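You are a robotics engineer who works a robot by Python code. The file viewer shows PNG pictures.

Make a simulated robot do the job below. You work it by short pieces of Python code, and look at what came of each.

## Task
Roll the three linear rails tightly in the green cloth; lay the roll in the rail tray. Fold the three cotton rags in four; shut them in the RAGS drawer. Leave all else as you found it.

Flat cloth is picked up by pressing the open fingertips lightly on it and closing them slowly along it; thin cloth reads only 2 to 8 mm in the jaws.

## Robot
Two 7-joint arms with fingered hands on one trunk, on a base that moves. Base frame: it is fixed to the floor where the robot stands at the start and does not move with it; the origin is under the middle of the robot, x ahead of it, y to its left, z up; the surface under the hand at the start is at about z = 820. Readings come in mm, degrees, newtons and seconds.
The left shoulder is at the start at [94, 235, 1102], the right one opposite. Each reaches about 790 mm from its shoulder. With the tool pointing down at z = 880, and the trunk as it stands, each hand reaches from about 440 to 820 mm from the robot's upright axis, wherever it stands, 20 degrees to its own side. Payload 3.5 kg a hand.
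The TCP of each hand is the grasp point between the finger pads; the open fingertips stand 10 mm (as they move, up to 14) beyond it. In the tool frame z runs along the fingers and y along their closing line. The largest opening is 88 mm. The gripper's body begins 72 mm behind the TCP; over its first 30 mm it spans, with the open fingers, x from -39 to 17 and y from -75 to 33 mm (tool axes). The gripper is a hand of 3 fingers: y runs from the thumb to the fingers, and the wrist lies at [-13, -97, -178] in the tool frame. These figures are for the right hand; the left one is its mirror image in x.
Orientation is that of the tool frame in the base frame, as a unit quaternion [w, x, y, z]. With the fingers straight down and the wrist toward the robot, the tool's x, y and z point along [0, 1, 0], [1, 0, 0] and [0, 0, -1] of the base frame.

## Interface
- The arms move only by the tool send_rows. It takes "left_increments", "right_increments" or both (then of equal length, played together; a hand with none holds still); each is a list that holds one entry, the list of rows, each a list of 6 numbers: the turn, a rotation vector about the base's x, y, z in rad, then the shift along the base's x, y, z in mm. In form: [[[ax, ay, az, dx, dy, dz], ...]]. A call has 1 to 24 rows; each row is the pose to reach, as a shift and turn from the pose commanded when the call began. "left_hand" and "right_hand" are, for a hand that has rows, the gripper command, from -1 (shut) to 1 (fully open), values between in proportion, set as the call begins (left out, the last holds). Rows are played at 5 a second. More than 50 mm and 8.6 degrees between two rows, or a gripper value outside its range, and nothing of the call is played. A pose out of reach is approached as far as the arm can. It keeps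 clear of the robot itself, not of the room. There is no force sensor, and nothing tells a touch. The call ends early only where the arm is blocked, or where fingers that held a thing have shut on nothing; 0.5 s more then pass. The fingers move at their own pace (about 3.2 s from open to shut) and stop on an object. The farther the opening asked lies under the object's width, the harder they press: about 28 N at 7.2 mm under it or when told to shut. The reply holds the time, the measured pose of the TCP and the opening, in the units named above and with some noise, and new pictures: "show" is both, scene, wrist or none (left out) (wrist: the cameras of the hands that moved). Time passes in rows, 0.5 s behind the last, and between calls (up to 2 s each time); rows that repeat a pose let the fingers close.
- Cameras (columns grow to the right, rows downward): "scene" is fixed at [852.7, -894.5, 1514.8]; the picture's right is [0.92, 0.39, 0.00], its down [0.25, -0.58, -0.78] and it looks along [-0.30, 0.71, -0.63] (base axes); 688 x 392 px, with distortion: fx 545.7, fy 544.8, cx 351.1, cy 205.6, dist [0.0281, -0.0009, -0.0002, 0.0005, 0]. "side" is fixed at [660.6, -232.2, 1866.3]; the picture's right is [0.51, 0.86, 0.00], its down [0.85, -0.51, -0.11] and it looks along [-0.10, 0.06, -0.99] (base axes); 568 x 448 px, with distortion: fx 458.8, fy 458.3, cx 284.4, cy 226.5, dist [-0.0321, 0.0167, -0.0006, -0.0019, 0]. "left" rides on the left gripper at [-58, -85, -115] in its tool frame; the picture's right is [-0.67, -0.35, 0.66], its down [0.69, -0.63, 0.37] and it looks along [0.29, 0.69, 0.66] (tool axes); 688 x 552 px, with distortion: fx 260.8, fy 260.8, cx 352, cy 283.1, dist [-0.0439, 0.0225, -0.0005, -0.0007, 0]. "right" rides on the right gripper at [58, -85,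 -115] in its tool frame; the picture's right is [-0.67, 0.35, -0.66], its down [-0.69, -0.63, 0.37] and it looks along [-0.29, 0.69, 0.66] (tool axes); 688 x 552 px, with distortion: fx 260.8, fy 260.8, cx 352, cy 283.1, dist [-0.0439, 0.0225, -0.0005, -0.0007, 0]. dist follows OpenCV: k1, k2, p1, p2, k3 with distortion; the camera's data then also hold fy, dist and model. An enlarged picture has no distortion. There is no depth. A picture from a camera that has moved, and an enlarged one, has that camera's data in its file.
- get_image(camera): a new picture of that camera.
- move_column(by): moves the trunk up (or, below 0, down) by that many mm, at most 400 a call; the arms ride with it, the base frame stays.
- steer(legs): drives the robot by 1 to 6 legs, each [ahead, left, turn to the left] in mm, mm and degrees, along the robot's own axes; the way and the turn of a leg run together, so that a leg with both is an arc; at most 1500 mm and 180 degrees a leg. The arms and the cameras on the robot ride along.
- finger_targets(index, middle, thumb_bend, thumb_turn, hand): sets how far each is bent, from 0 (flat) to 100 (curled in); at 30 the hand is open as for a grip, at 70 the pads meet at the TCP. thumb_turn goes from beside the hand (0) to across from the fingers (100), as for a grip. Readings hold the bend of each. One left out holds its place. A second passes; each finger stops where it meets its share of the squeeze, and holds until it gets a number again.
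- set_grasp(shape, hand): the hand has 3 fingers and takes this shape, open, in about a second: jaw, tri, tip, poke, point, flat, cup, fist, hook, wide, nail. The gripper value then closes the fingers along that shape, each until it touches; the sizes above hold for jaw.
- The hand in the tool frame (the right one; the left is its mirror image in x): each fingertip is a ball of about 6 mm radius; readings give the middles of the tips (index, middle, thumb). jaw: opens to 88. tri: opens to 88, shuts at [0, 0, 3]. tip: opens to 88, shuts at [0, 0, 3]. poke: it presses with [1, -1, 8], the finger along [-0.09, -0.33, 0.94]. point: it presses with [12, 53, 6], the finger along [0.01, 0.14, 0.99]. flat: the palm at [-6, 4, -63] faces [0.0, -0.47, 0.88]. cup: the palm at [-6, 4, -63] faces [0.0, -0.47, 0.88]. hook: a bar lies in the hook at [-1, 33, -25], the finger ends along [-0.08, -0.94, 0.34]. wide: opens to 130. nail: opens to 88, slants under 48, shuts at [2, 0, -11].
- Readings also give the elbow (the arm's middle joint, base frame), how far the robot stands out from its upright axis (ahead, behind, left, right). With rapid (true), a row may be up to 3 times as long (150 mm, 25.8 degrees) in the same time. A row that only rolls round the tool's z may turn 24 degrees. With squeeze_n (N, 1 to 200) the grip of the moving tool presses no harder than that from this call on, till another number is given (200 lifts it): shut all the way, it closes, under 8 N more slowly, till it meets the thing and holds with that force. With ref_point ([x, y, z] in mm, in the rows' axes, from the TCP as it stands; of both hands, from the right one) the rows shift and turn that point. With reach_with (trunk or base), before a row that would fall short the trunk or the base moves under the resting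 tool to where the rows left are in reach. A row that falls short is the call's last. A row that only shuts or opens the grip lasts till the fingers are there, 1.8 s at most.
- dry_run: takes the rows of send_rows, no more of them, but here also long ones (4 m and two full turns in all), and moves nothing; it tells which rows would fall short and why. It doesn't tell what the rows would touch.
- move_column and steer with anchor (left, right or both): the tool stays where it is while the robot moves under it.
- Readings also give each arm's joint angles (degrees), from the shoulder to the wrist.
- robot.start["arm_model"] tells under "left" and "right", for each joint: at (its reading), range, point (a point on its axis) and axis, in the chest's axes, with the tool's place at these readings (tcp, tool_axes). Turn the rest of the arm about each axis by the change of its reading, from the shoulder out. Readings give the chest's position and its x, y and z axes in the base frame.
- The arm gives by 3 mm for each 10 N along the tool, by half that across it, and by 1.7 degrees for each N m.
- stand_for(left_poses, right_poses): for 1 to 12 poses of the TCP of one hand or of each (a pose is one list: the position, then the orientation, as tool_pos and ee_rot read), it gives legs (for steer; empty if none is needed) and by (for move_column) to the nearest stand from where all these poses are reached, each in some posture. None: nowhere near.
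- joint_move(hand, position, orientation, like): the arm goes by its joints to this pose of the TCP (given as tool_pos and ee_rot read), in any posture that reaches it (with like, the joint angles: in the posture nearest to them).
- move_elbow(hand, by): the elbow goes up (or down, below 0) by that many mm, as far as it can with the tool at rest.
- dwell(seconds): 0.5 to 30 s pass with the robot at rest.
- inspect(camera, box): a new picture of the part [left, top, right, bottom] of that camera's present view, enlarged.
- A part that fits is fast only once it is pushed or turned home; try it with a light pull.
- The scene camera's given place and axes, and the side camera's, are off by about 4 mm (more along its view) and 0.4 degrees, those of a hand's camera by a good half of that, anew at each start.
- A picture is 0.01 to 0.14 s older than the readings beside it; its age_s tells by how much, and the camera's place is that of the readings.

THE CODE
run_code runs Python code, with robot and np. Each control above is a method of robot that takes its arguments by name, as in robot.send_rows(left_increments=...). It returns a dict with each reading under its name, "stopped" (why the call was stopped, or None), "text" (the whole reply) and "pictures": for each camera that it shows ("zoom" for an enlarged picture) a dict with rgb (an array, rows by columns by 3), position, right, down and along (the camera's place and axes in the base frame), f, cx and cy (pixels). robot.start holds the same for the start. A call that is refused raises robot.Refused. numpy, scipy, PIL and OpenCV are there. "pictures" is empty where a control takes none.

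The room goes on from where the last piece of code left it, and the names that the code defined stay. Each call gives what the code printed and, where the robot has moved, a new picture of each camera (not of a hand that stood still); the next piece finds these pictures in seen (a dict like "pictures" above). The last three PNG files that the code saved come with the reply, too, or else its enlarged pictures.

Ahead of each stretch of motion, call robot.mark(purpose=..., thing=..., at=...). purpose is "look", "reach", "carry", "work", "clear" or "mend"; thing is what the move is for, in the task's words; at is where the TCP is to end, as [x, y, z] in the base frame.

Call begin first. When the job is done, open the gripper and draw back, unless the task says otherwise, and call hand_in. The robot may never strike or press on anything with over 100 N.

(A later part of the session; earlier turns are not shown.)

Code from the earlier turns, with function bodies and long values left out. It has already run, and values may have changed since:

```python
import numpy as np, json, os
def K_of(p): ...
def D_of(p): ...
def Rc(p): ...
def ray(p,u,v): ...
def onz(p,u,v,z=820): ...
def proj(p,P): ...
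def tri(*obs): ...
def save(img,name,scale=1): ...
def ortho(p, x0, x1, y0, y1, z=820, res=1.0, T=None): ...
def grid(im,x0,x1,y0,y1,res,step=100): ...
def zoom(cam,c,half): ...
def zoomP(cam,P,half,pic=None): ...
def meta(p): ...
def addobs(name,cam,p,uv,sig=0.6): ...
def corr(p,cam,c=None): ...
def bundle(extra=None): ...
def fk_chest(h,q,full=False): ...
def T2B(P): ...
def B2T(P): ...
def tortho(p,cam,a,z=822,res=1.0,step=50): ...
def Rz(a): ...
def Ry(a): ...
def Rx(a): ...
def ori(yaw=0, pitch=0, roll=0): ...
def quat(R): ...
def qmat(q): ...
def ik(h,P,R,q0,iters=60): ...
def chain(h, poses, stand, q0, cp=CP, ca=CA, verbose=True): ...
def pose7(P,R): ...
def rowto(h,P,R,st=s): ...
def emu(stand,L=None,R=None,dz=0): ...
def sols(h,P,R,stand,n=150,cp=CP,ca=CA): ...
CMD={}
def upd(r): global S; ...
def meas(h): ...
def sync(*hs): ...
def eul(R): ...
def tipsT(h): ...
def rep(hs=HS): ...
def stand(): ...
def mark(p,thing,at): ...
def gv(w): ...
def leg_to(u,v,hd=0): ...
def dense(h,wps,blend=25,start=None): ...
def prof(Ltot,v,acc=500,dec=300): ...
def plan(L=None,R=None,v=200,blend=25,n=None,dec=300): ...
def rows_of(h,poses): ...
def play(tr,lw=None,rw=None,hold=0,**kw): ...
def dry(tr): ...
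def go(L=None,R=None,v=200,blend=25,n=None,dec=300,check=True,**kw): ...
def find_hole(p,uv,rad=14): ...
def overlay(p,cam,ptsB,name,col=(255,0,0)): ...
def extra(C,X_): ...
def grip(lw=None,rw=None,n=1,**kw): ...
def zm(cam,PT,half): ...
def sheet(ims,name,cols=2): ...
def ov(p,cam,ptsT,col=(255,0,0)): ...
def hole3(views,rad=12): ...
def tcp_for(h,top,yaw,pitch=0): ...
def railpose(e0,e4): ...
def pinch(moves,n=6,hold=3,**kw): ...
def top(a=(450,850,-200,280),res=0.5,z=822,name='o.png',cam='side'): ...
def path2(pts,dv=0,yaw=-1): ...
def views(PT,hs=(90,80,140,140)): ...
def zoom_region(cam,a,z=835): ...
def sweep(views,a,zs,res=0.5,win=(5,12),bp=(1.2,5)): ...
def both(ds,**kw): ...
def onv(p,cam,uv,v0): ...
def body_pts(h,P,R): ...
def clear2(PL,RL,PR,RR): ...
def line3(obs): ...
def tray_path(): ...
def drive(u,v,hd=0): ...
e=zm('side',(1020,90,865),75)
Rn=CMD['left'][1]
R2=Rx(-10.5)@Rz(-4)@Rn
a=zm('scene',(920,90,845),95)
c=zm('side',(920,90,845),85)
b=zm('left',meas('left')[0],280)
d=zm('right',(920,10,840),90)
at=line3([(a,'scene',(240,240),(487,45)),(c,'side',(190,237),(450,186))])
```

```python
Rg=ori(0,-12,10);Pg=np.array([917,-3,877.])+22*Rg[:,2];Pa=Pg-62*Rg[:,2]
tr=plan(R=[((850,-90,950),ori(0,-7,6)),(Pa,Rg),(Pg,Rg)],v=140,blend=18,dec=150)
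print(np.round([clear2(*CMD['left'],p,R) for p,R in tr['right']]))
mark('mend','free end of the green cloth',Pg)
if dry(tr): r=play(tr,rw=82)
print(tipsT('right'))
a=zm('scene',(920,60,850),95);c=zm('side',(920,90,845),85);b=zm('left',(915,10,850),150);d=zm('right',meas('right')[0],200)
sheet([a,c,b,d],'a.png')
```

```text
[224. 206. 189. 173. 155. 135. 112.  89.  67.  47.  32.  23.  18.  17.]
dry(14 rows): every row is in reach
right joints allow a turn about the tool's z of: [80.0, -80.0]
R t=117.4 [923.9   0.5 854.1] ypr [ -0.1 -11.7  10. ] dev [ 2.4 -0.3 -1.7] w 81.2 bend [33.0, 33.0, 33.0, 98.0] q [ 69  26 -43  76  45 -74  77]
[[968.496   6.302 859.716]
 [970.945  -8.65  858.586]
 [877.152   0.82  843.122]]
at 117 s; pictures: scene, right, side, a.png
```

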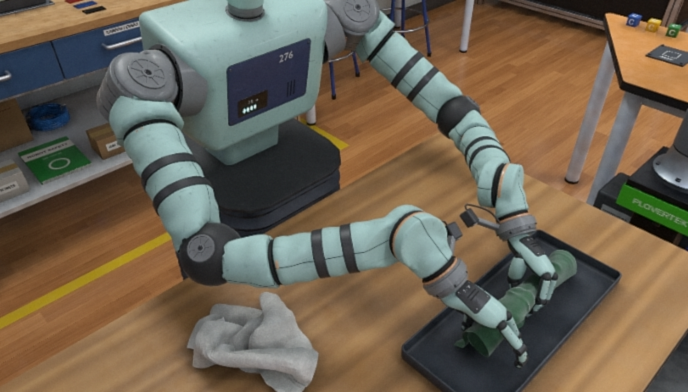

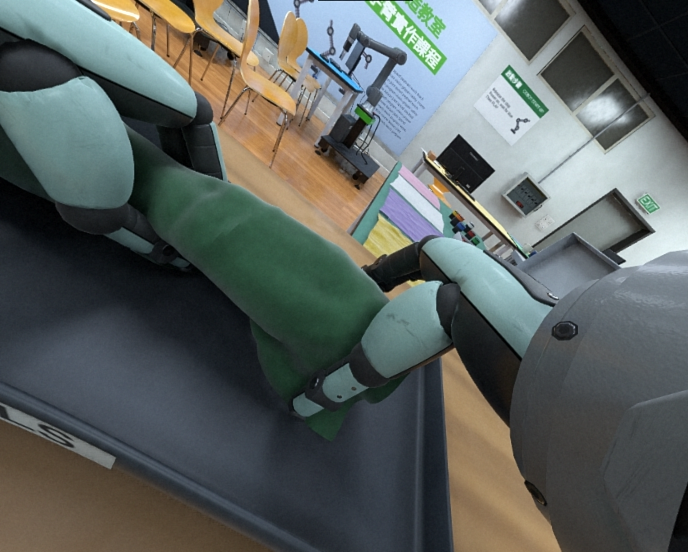

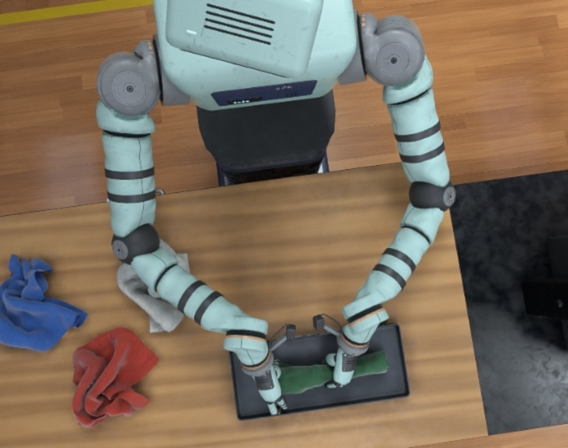

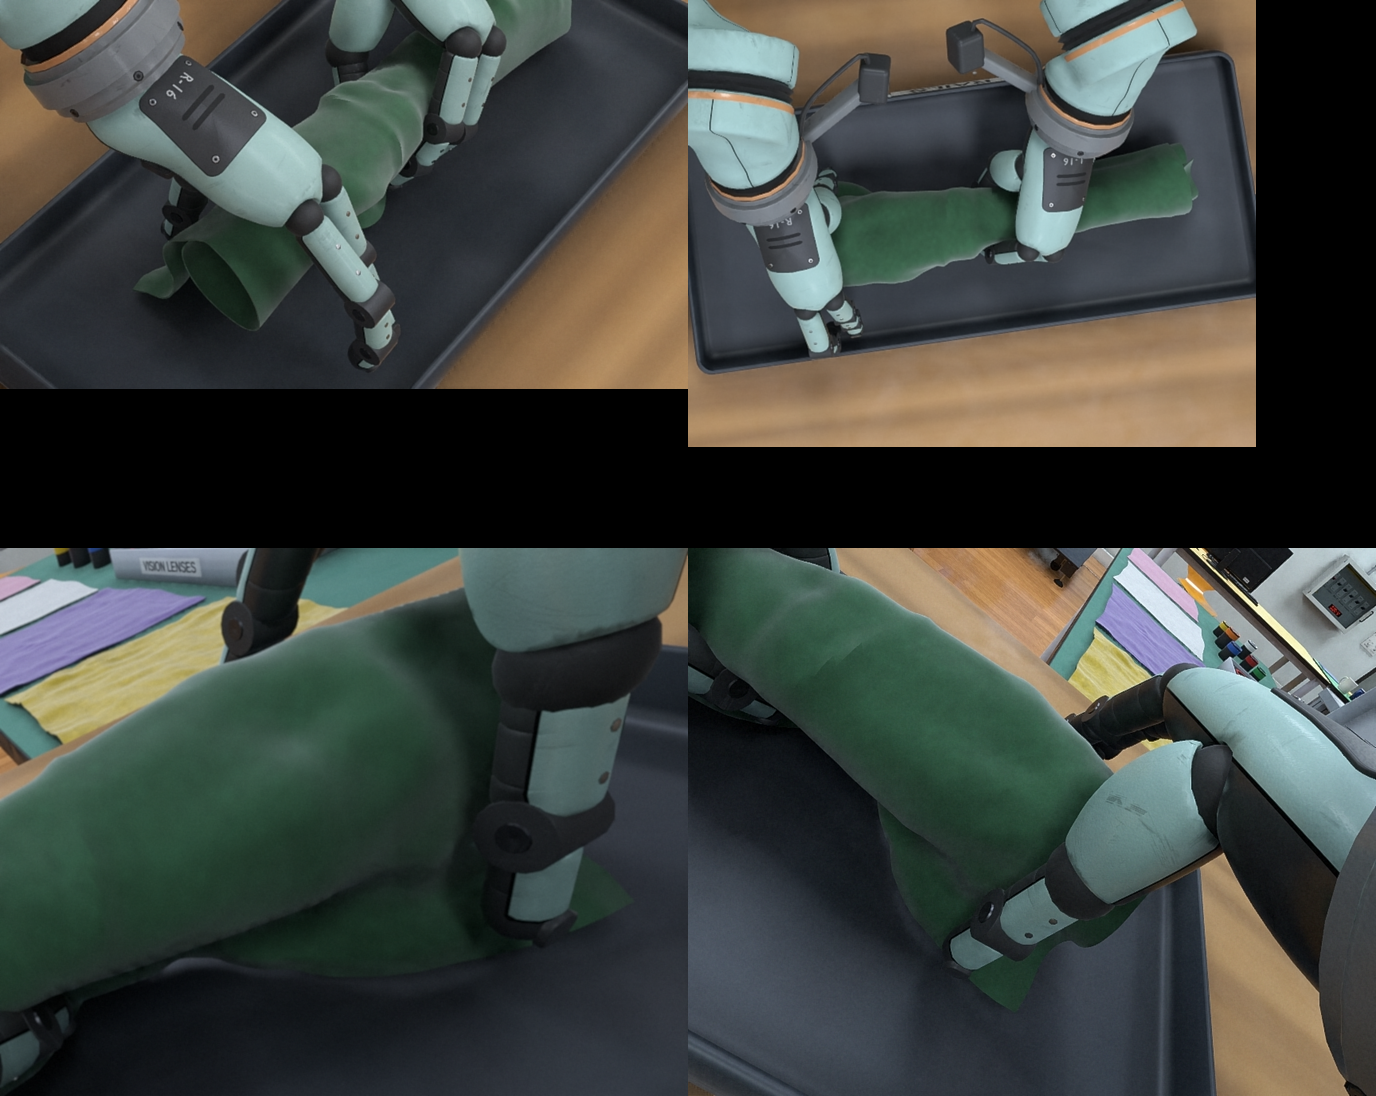

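```python
mark('work','free end of the green cloth',CMD['right'][0]+[0,0,-5])
r=go(R=[CMD['right'][0]+[-1,0,-5]],n=13,rw=8,squeeze_n=12)
rep();print(tipsT('right'))
a=zm('scene',(920,60,850),95);c=zm('side',(920,90,845),85);b=zm('left',(915,10,850),150);d=zm('right',meas('right')[0],200)
sheet([a,c,b,d],'a.png')
```

```text
dry(13 rows): every row is in reach
right joints allow a turn about the tool's z of: [80.0, -90.0]
R t=121.9 [922.9   0.4 849.2] ypr [ -0.1 -11.7  10.1] dev [ 2.4 -0.4 -1.6] w 5.6 bend [69.0, 69.0, 66.0, 100.0] q [ 68  26 -43  76  44 -74  77]
L t=121.9 [915.9  98.  837.4] ypr [  1.4 -11.9 -27.1] dev [ 0.9  1.  -1.1] w 5.2 bend [70.0, 74.0, 66.0, 99.0] q [ 60  29 -38  79  45 -58  73]
R t=121.9 [922.9   0.4 849.2] ypr [ -0.1 -11.7  10.1] dev [ 2.4 -0.4 -1.6] w 5.6 bend [69.0, 69.0, 66.0, 100.0] q [ 68  26 -43  76  44 -74  77]
[[928.687   5.523 848.227]
 [931.275  -8.684 846.906]
 [915.107   1.255 846.201]]
at 122 s; pictures: scene, right, side, a.png
```

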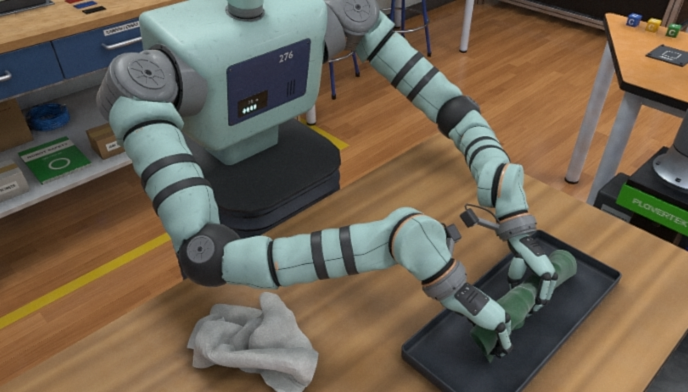

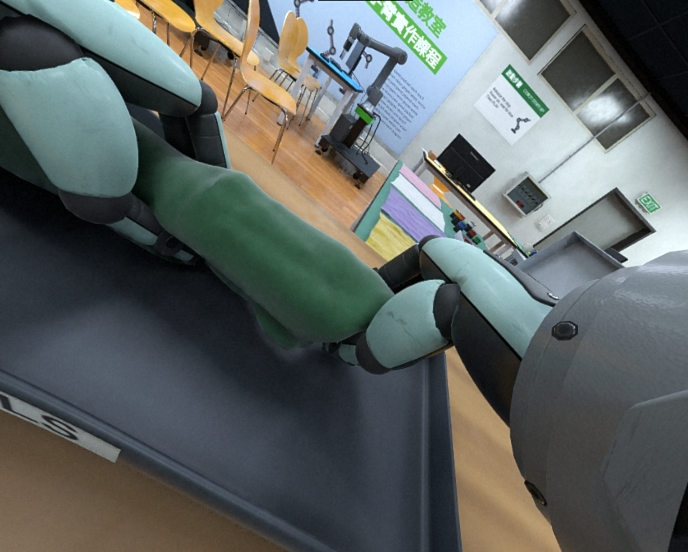

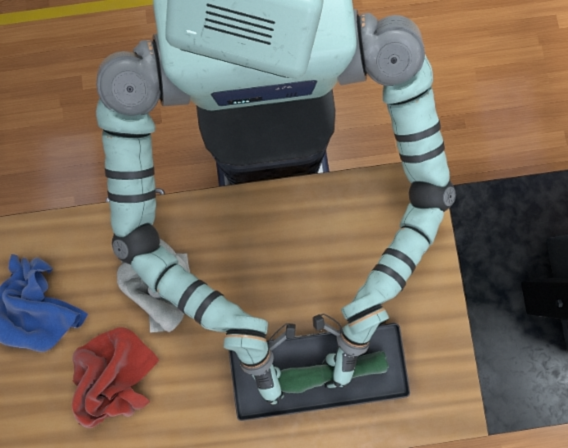

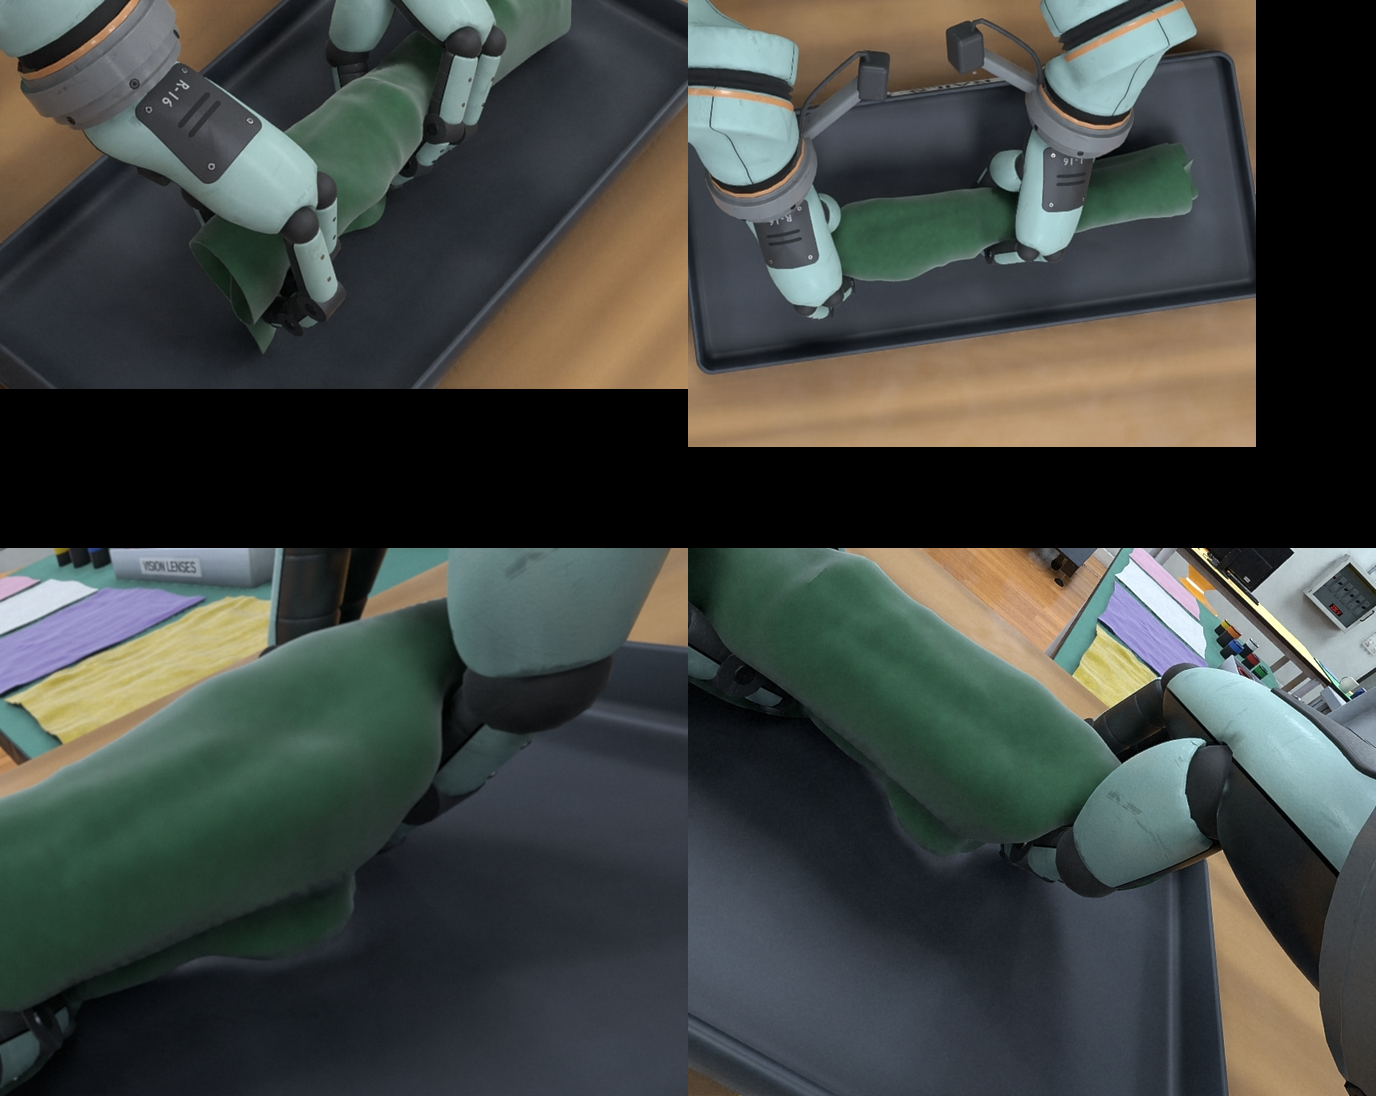

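```python
mark('carry','the roll',(897,97,835))
r=go(L=[((905,97,836.8),ori(1.4,-9,-19)),((894,97,835.3),ori(1,-2,-15))],R=[((910,2,840),ori(0,-9,12)),((899,3,835.3),ori(0,-2,12))],v=60,blend=6)
print(tipsT('left'),tipsT('right'))
a=zm('scene',(900,60,845),95);c=zm('side',(900,90,845),85);b=zm('left',meas('left')[0],280);d=zm('right',meas('right')[0],280)
sheet([a,c,b,d],'a.png')
```

```text
dry(9 rows): every row is in reach
left joints allow a turn about the tool's z of: [90.0, -80.0]
right joints allow a turn about the tool's z of: [70.0, -80.0]
L t=124.0 [894.6  99.1 834.8] ypr [  0.9  -2.  -15.1] dev [ 0.6  2.1 -0.5] w 5.2 bend [71.0, 73.0, 66.0, 100.0] q [ 66  28 -41  78  56 -80  79]
R t=124.0 [901.1   1.7 835.2] ypr [-0.1 -1.9 12.4] dev [ 2.1 -1.3 -0.1] w 5.9 bend [69.0, 70.0, 66.0, 100.0] q [ 68  26 -41  75  56 -80  76]
[[901.333  93.057 835.442]
 [891.244 106.853 831.532]
 [890.762  94.902 836.389]] [[907.3     7.948 833.087]
 [908.319  -7.057 831.973]
 [891.187   0.311 832.925]]
at 124 s; pictures: scene, right, left, side, a.png
```

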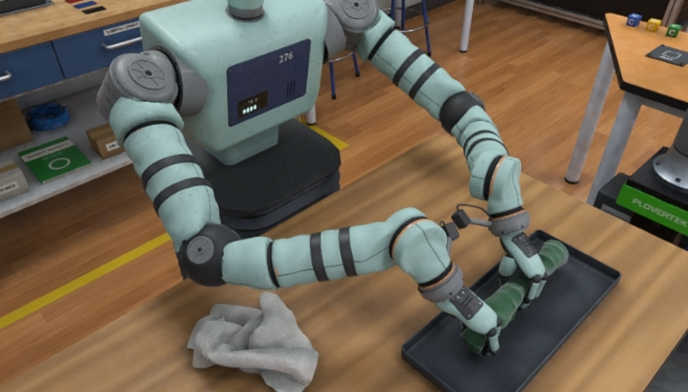

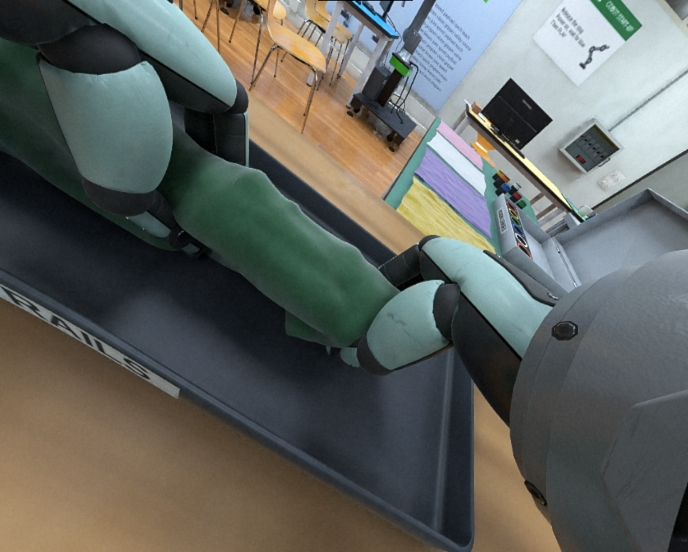

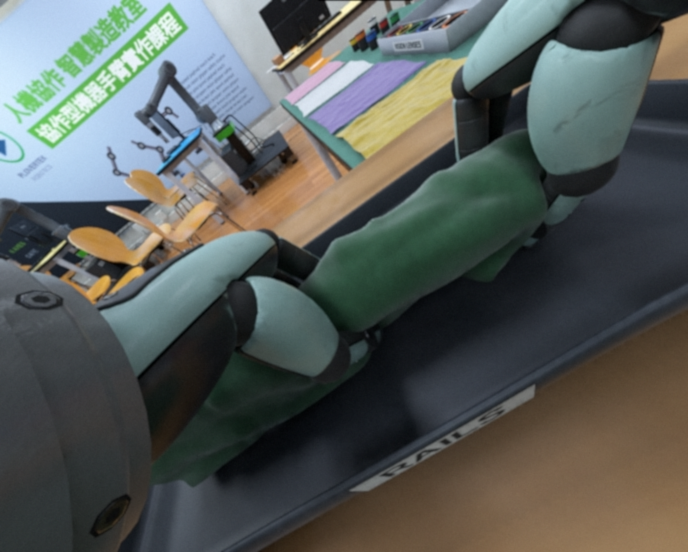

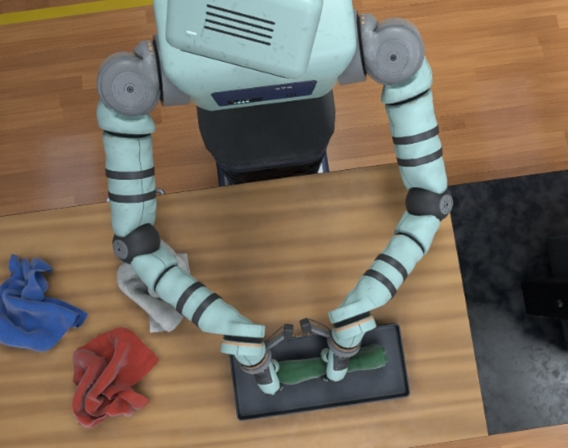

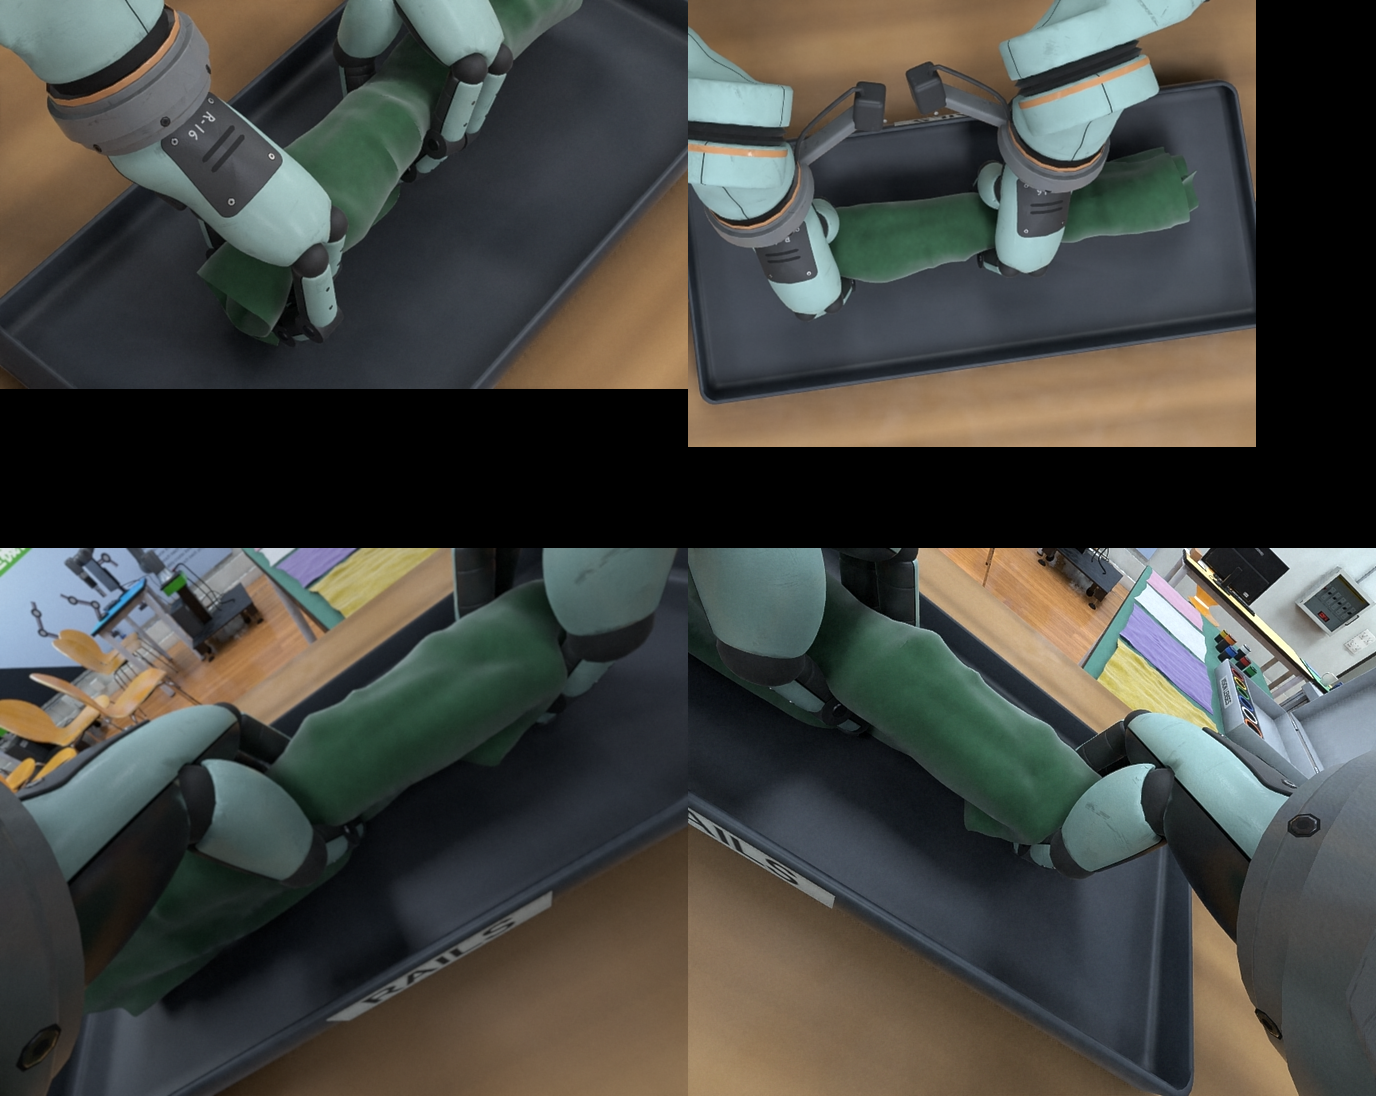

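```python
a=zm('scene',(895,200,845),40);c=zm('side',(895,200,845),35);b=robot.inspect(camera='left',box=[110,350,340,535])['pictures']['zoom'];d=robot.inspect(camera='right',box=[0,90,200,250])['pictures']['zoom']
sheet([a,c,b,d],'a.png')
```

```text
at 127 s; pictures: a.png
```

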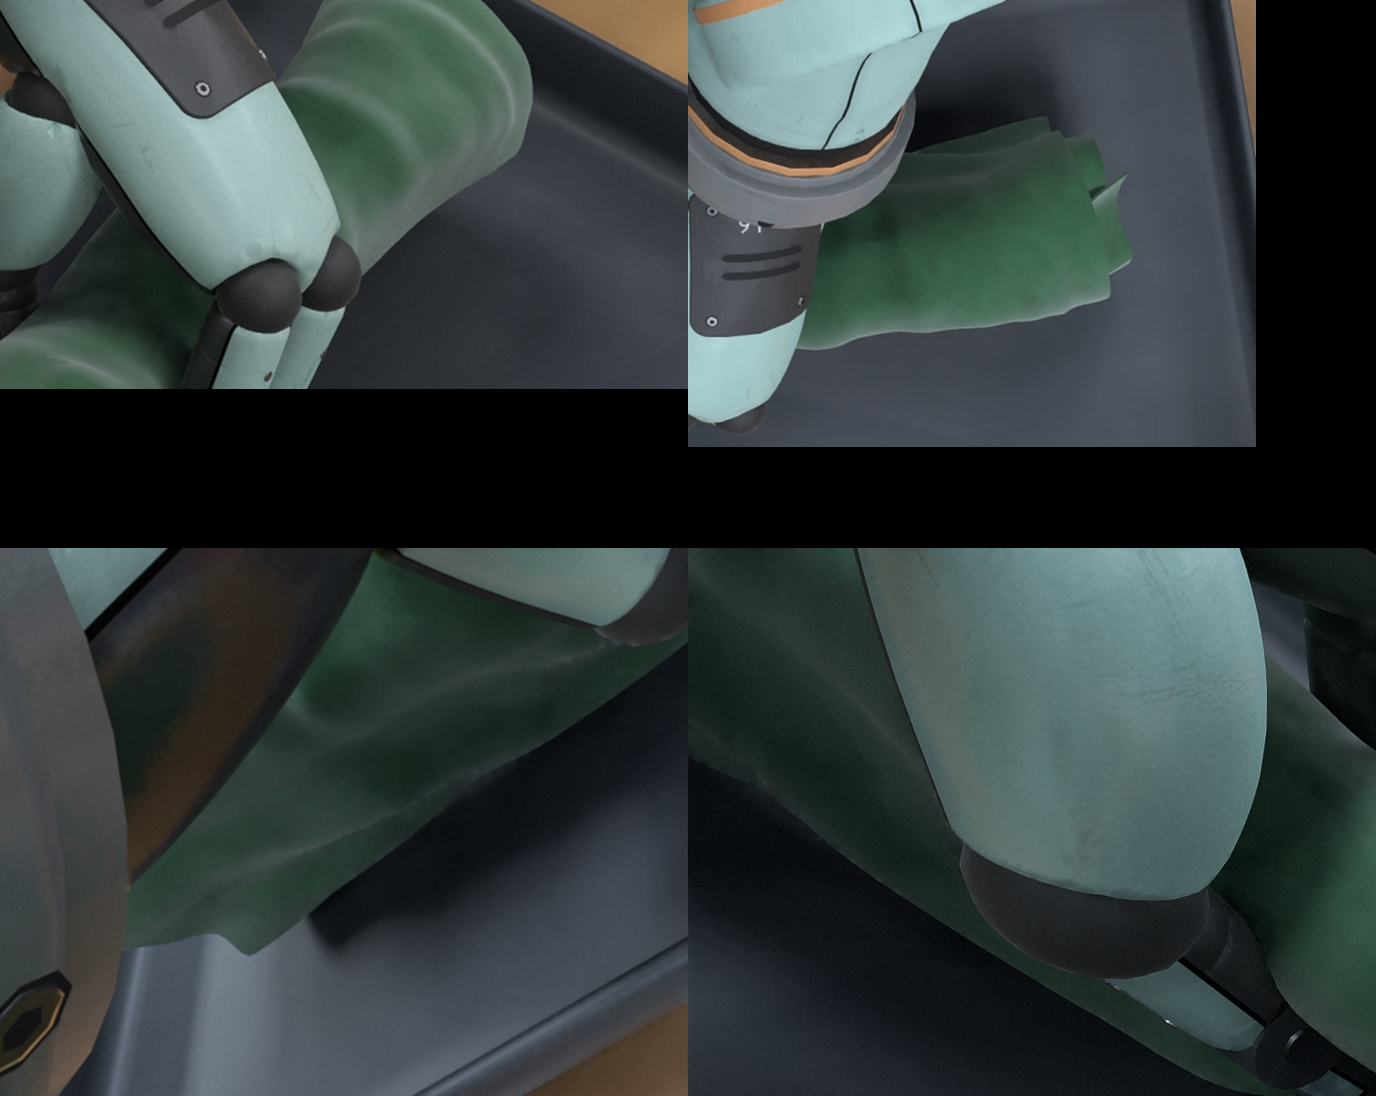

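```python
print('tail corner',hole3([(c,'side',(358,117)),(b,'left',(250,406))],2))
print('end far',hole3([(c,'side',(422,296)),(a,'scene',(518,152))],2))
for uv in[(520,40),(532,85),(518,152)]: print(onv(a,'scene',uv,236))
print(B2T(onz(corr(c,'side'),422,296,860)),B2T(onz(corr(c,'side'),375,135,860)))
print('edge',[B2T(onz(corr(b,'left'),*uv,825)) for uv in[(310,365),(500,225),(680,100)]])
```

```text
tail corner (array([869.886, 225.802, 834.469]), array([0., 0.]))
end far (array([915.178, 231.749, 850.219]), array([1.8, 1.8]))
[905.013 236.    871.747]
[910.105 236.    862.742]
[911.85  236.    844.973]
[914.476 230.556 860.   ] [871.162 224.799 860.   ]
edge [array([875.025, 221.602, 825.   ]), array([878.824, 171.768, 825.   ]), array([880.901, 126.802, 825.   ])]
at 127 s; pictures: none, as the robot has not moved
```

```python
mark('clear','the roll',(886,97,836))
r=go(L=[((886,97,836.3),ori(1,0,-14))],R=[((890,3,836),ori(0,0,11))],n=9,lw=50,rw=54)
print(tipsT('left'),tipsT('right'))
a=zm('scene',(890,60,840),95);c=zm('side',(890,90,840),85);b=zm('left',meas('left')[0],280);d=zm('right',meas('right')[0],280)
sheet([a,c,b,d],'a.png')
```

```text
dry(9 rows): every row is in reach
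left joints allow a turn about the tool's z of: [90.0, -80.0]
right joints allow a turn about the tool's z of: [70.0, -80.0]
L t=129.2 [886.2  97.8 837.1] ypr [  1.1   0.2 -14.2] dev [0.2 0.8 0.8] w 48.6 bend [47.0, 48.0, 49.0, 100.0] q [ 67  28 -41  79  58 -83  80]
R t=129.2 [892.3   2.2 836.3] ypr [-0.2  0.  11. ] dev [ 2.3 -0.8  0.3] w 54.2 bend [45.0, 47.0, 44.0, 100.0] q [ 69  26 -41  75  58 -84  78]
[[917.077  92.86  835.21 ]
 [915.788 107.794 831.538]
 [855.887  97.123 835.146]] [[925.149   8.014 834.079]
 [924.283  -7.017 831.765]
 [858.328   3.279 833.23 ]]
at 129 s; pictures: scene, right, left, side, a.png
```

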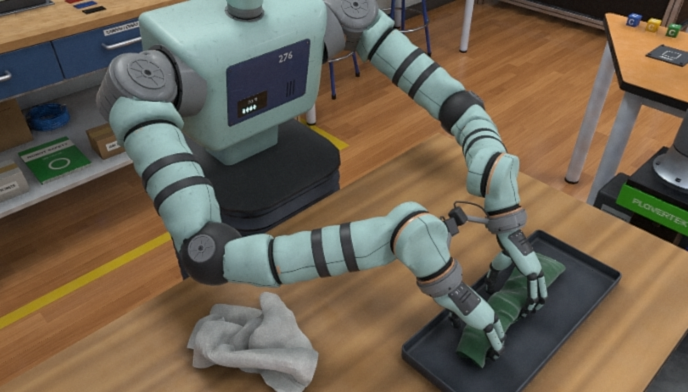

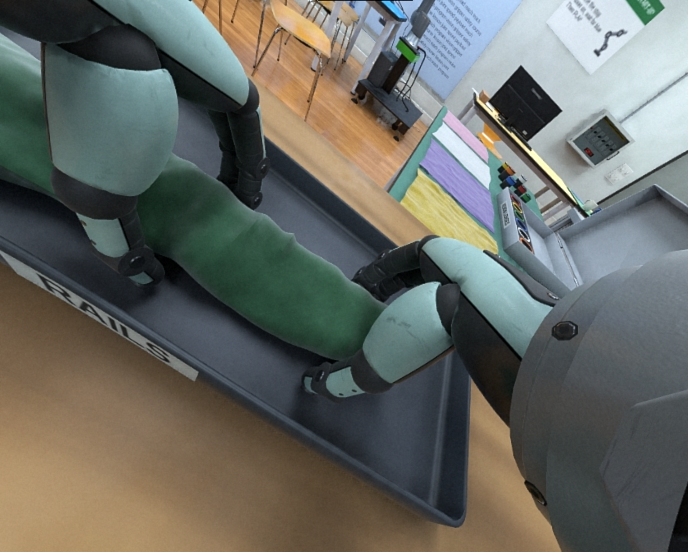

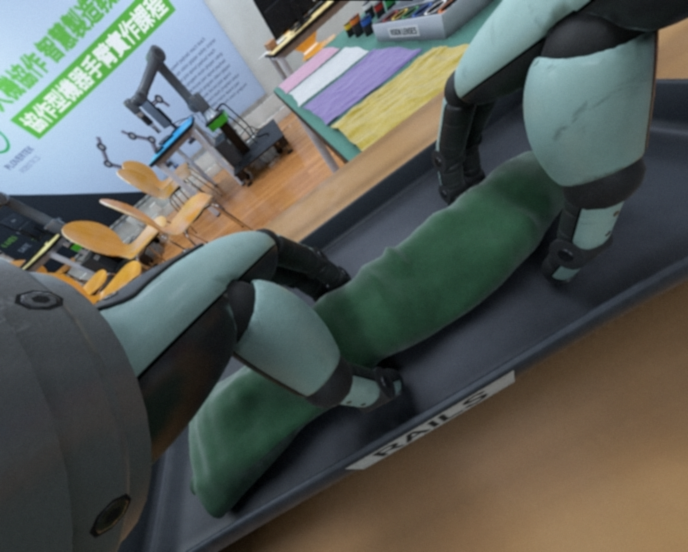

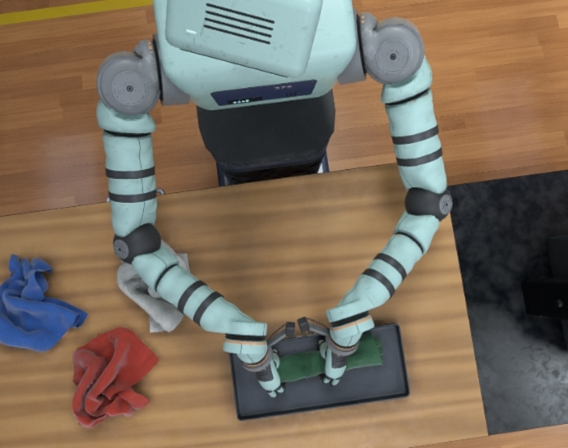

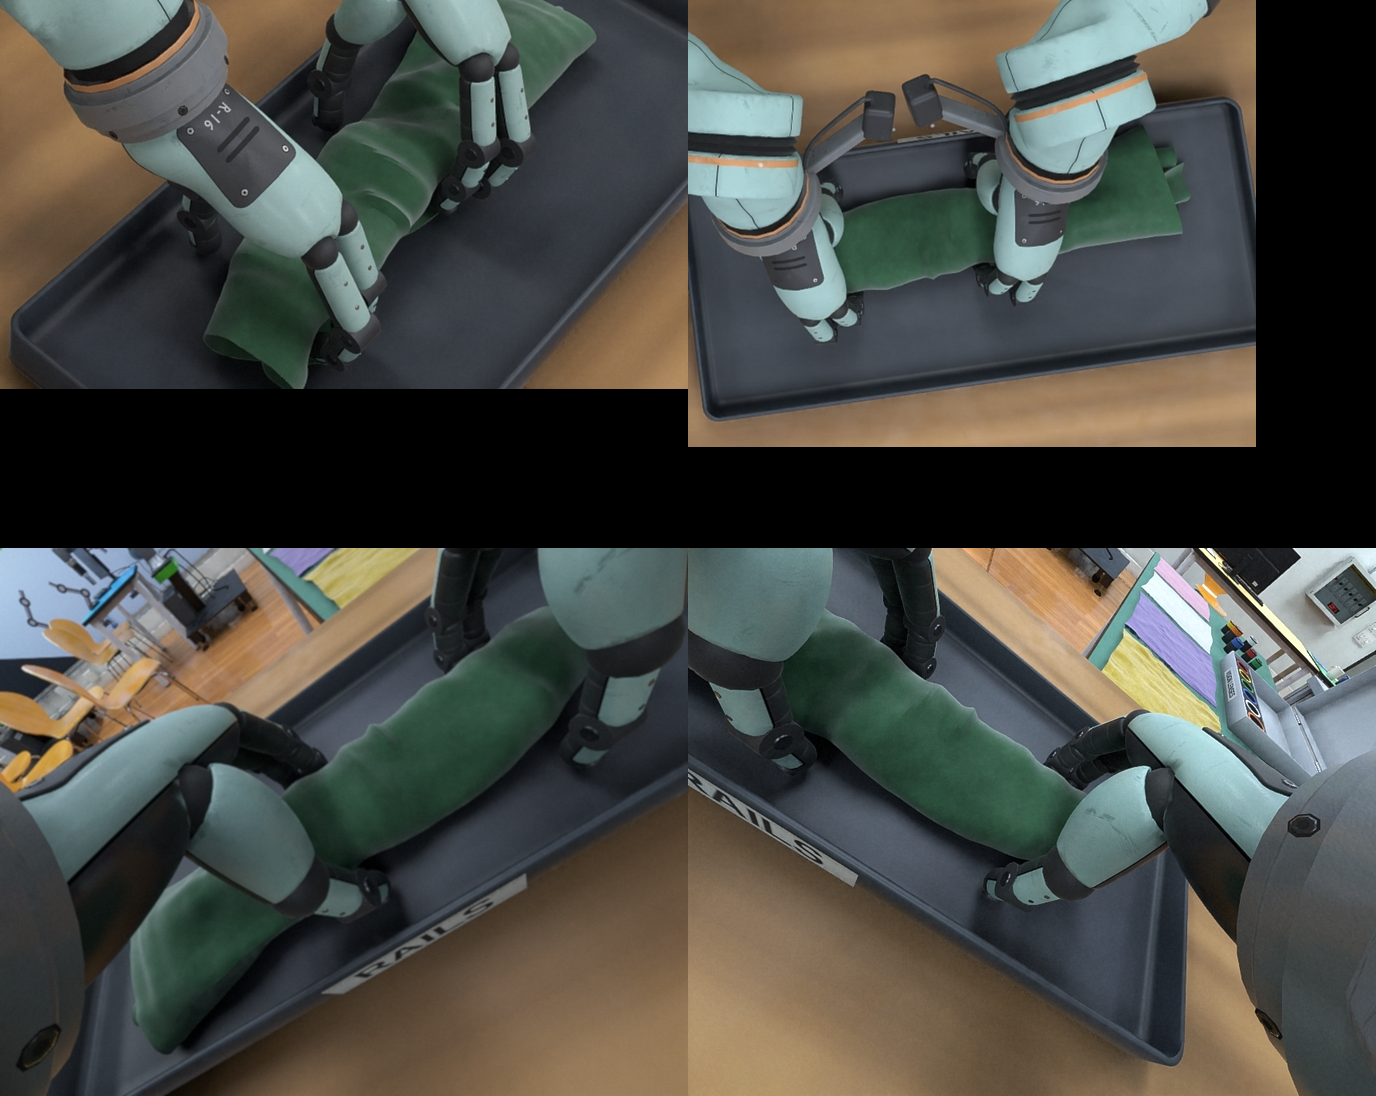

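```python
mark('clear','the roll',(875,130,885))
PLc,RLc=CMD['left'];PRc,RRc=CMD['right']
r=go(L=[(PLc-32*RLc[:,2],RLc),((872,135,888),ori(0,-4,-6))],R=[(PRc-32*RRc[:,2],RRc),((850,-70,905),ori(0,-4,4))],v=110,blend=14,lw=72,rw=60,squeeze_n=200)
im=top((820,1000,-110,290),res=0.35,z=836,name='o.png')
a=zm('scene',(890,100,835),105);b=zm('left',(885,170,835),170);d=zm('right',(890,40,835),200);e=zm('scene',(885,-30,835),40)
sheet([a,e,b,d],'a.png')
```

```text
dry(7 rows): every row is in reach
left joints allow a turn about the tool's z of: [110.0, -100.0]
right joints allow a turn about the tool's z of: [60.0, -130.0]
L t=131.1 [872.9 135.6 887.7] ypr [-0.1 -4.  -6.4] dev [ 0.9  0.6 -0.3] w 70.3 bend [37.0, 37.0, 39.0, 99.0] q [ 68  34 -40  90  62 -96  84]
R t=131.1 [851.8 -70.8 903.6] ypr [-0.1 -3.8  3.9] dev [ 1.8 -0.8 -1.4] w 60.9 bend [43.0, 43.0, 42.0, 99.0] q [  66   40  -38   98   67 -102   86]
at 131 s; pictures: scene, right, left, side, o.png, a.png
```

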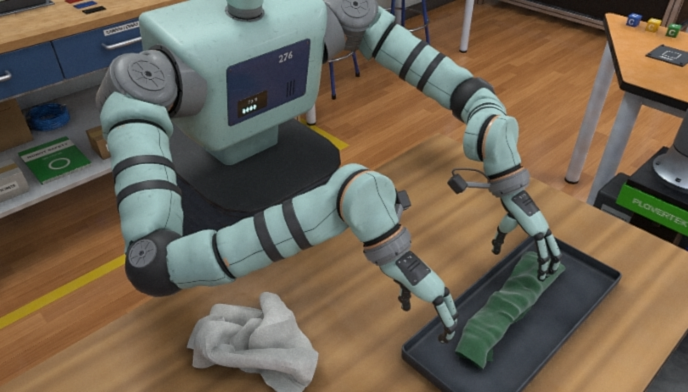

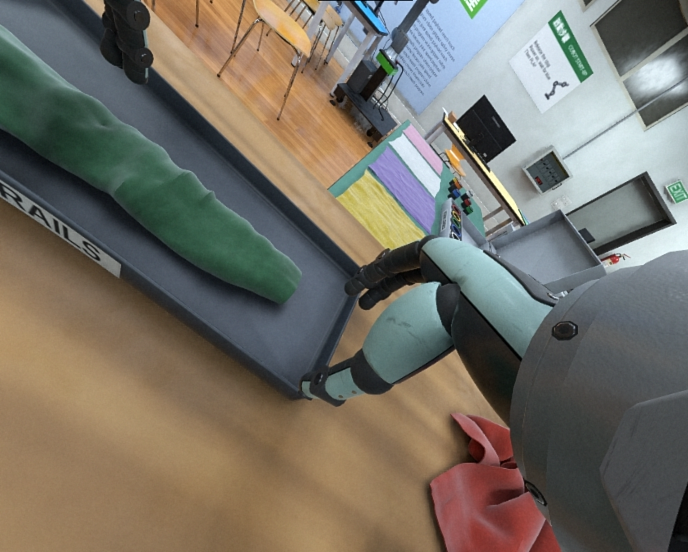

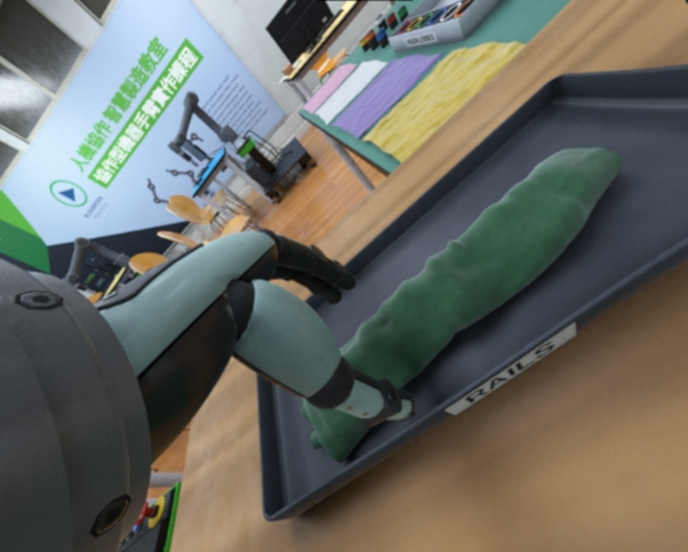

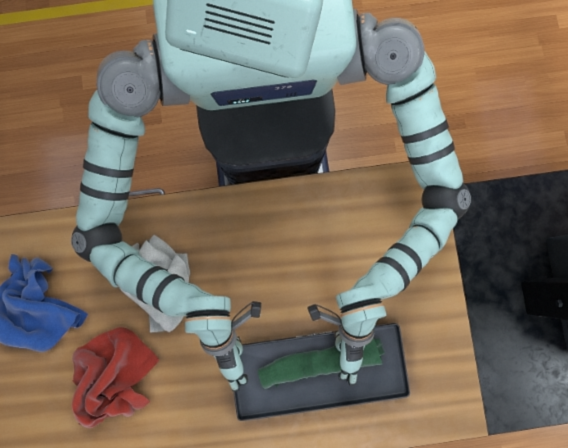

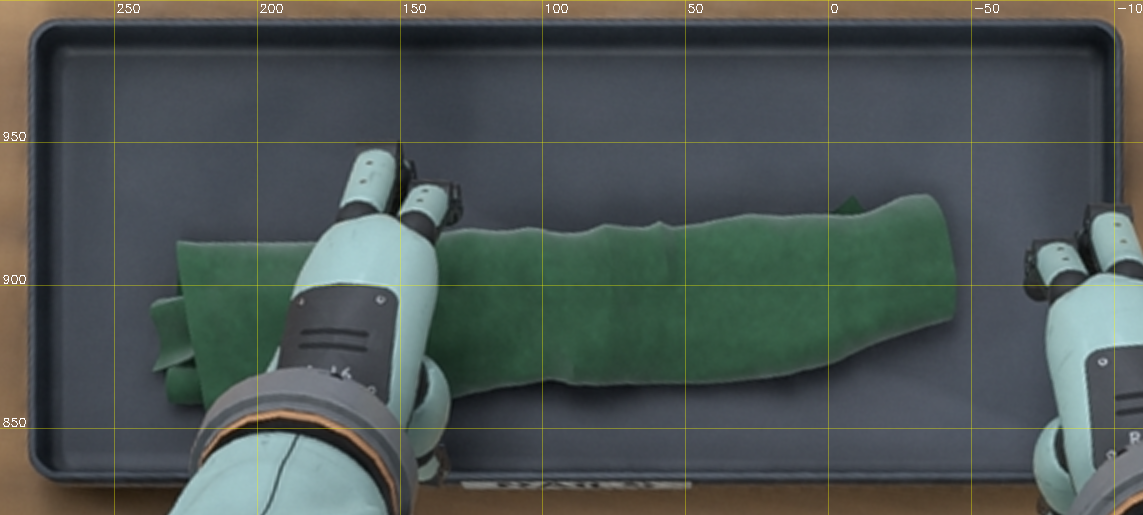

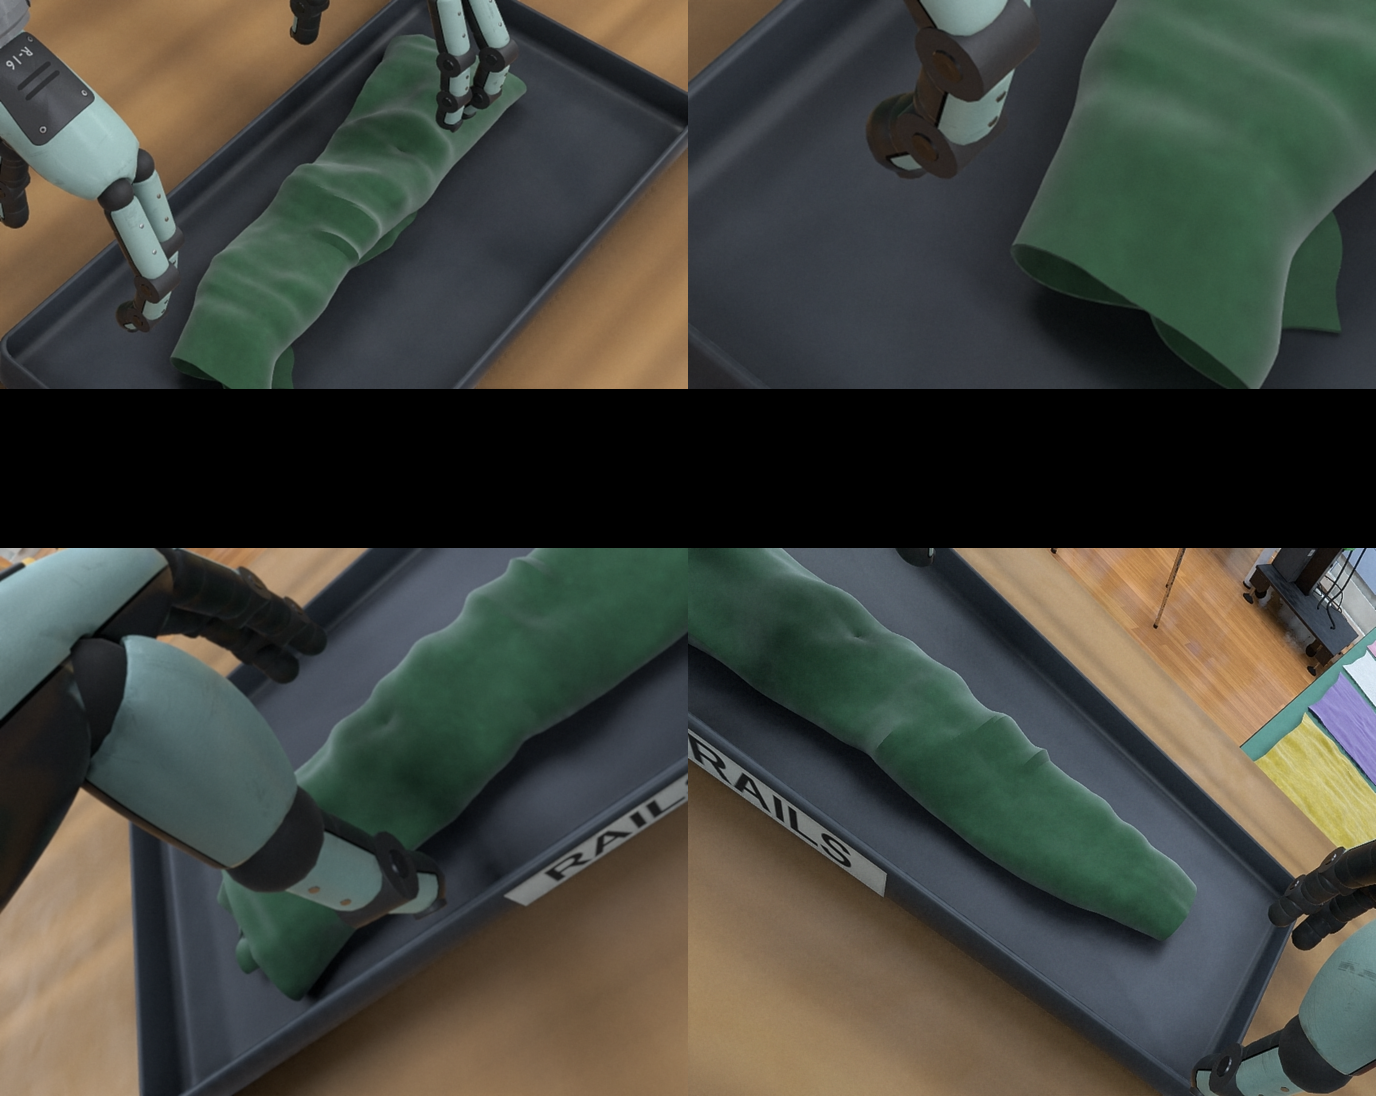

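```python
for uv in[(300,450),(330,410),(350,382),(440,282),(480,235),(525,192)]: print(np.round(B2T(onz(corr(b,'left'),*uv,830)),1),np.round(B2T(onz(corr(b,'left'),*uv,835)),1))
for uv in[(388,38),(375,70),(345,125),(315,162),(527,88),(500,120),(450,175)]: print('sc',np.round(B2T(onz(corr(a,'scene'),*uv,838 if uv[0]<400 else 828)),1))
f=zm('side',(885,200,835),35);g=zm('scene',(885,195,835),40);h_=robot.inspect(camera='left',box=[270,350,430,478])['pictures']['zoom']
sheet([f,g,h_],'a.png')
```

```text
[843.3 213.6 830. ] [841.5 210.  835. ]
[848.5 197.3 830. ] [846.6 194.2 835. ]
[852.4 186.2 830. ] [850.4 183.4 835. ]
[862.5 140.1 830. ] [860.2 138.7 835. ]
[867.7 119.5 830. ] [865.2 118.7 835. ]
[870.6  98.5 830. ] [868.   98.4 835. ]
sc [843.5 208.6 838. ]
sc [852.2 182.3 838. ]
sc [863.5 136.6 838. ]
sc [867.3 104.  838. ]
sc [912.4 239.3 828. ]
sc [914.3 207.7 828. ]
sc [916.3 154.8 828. ]
at 131 s; pictures: a.png
```

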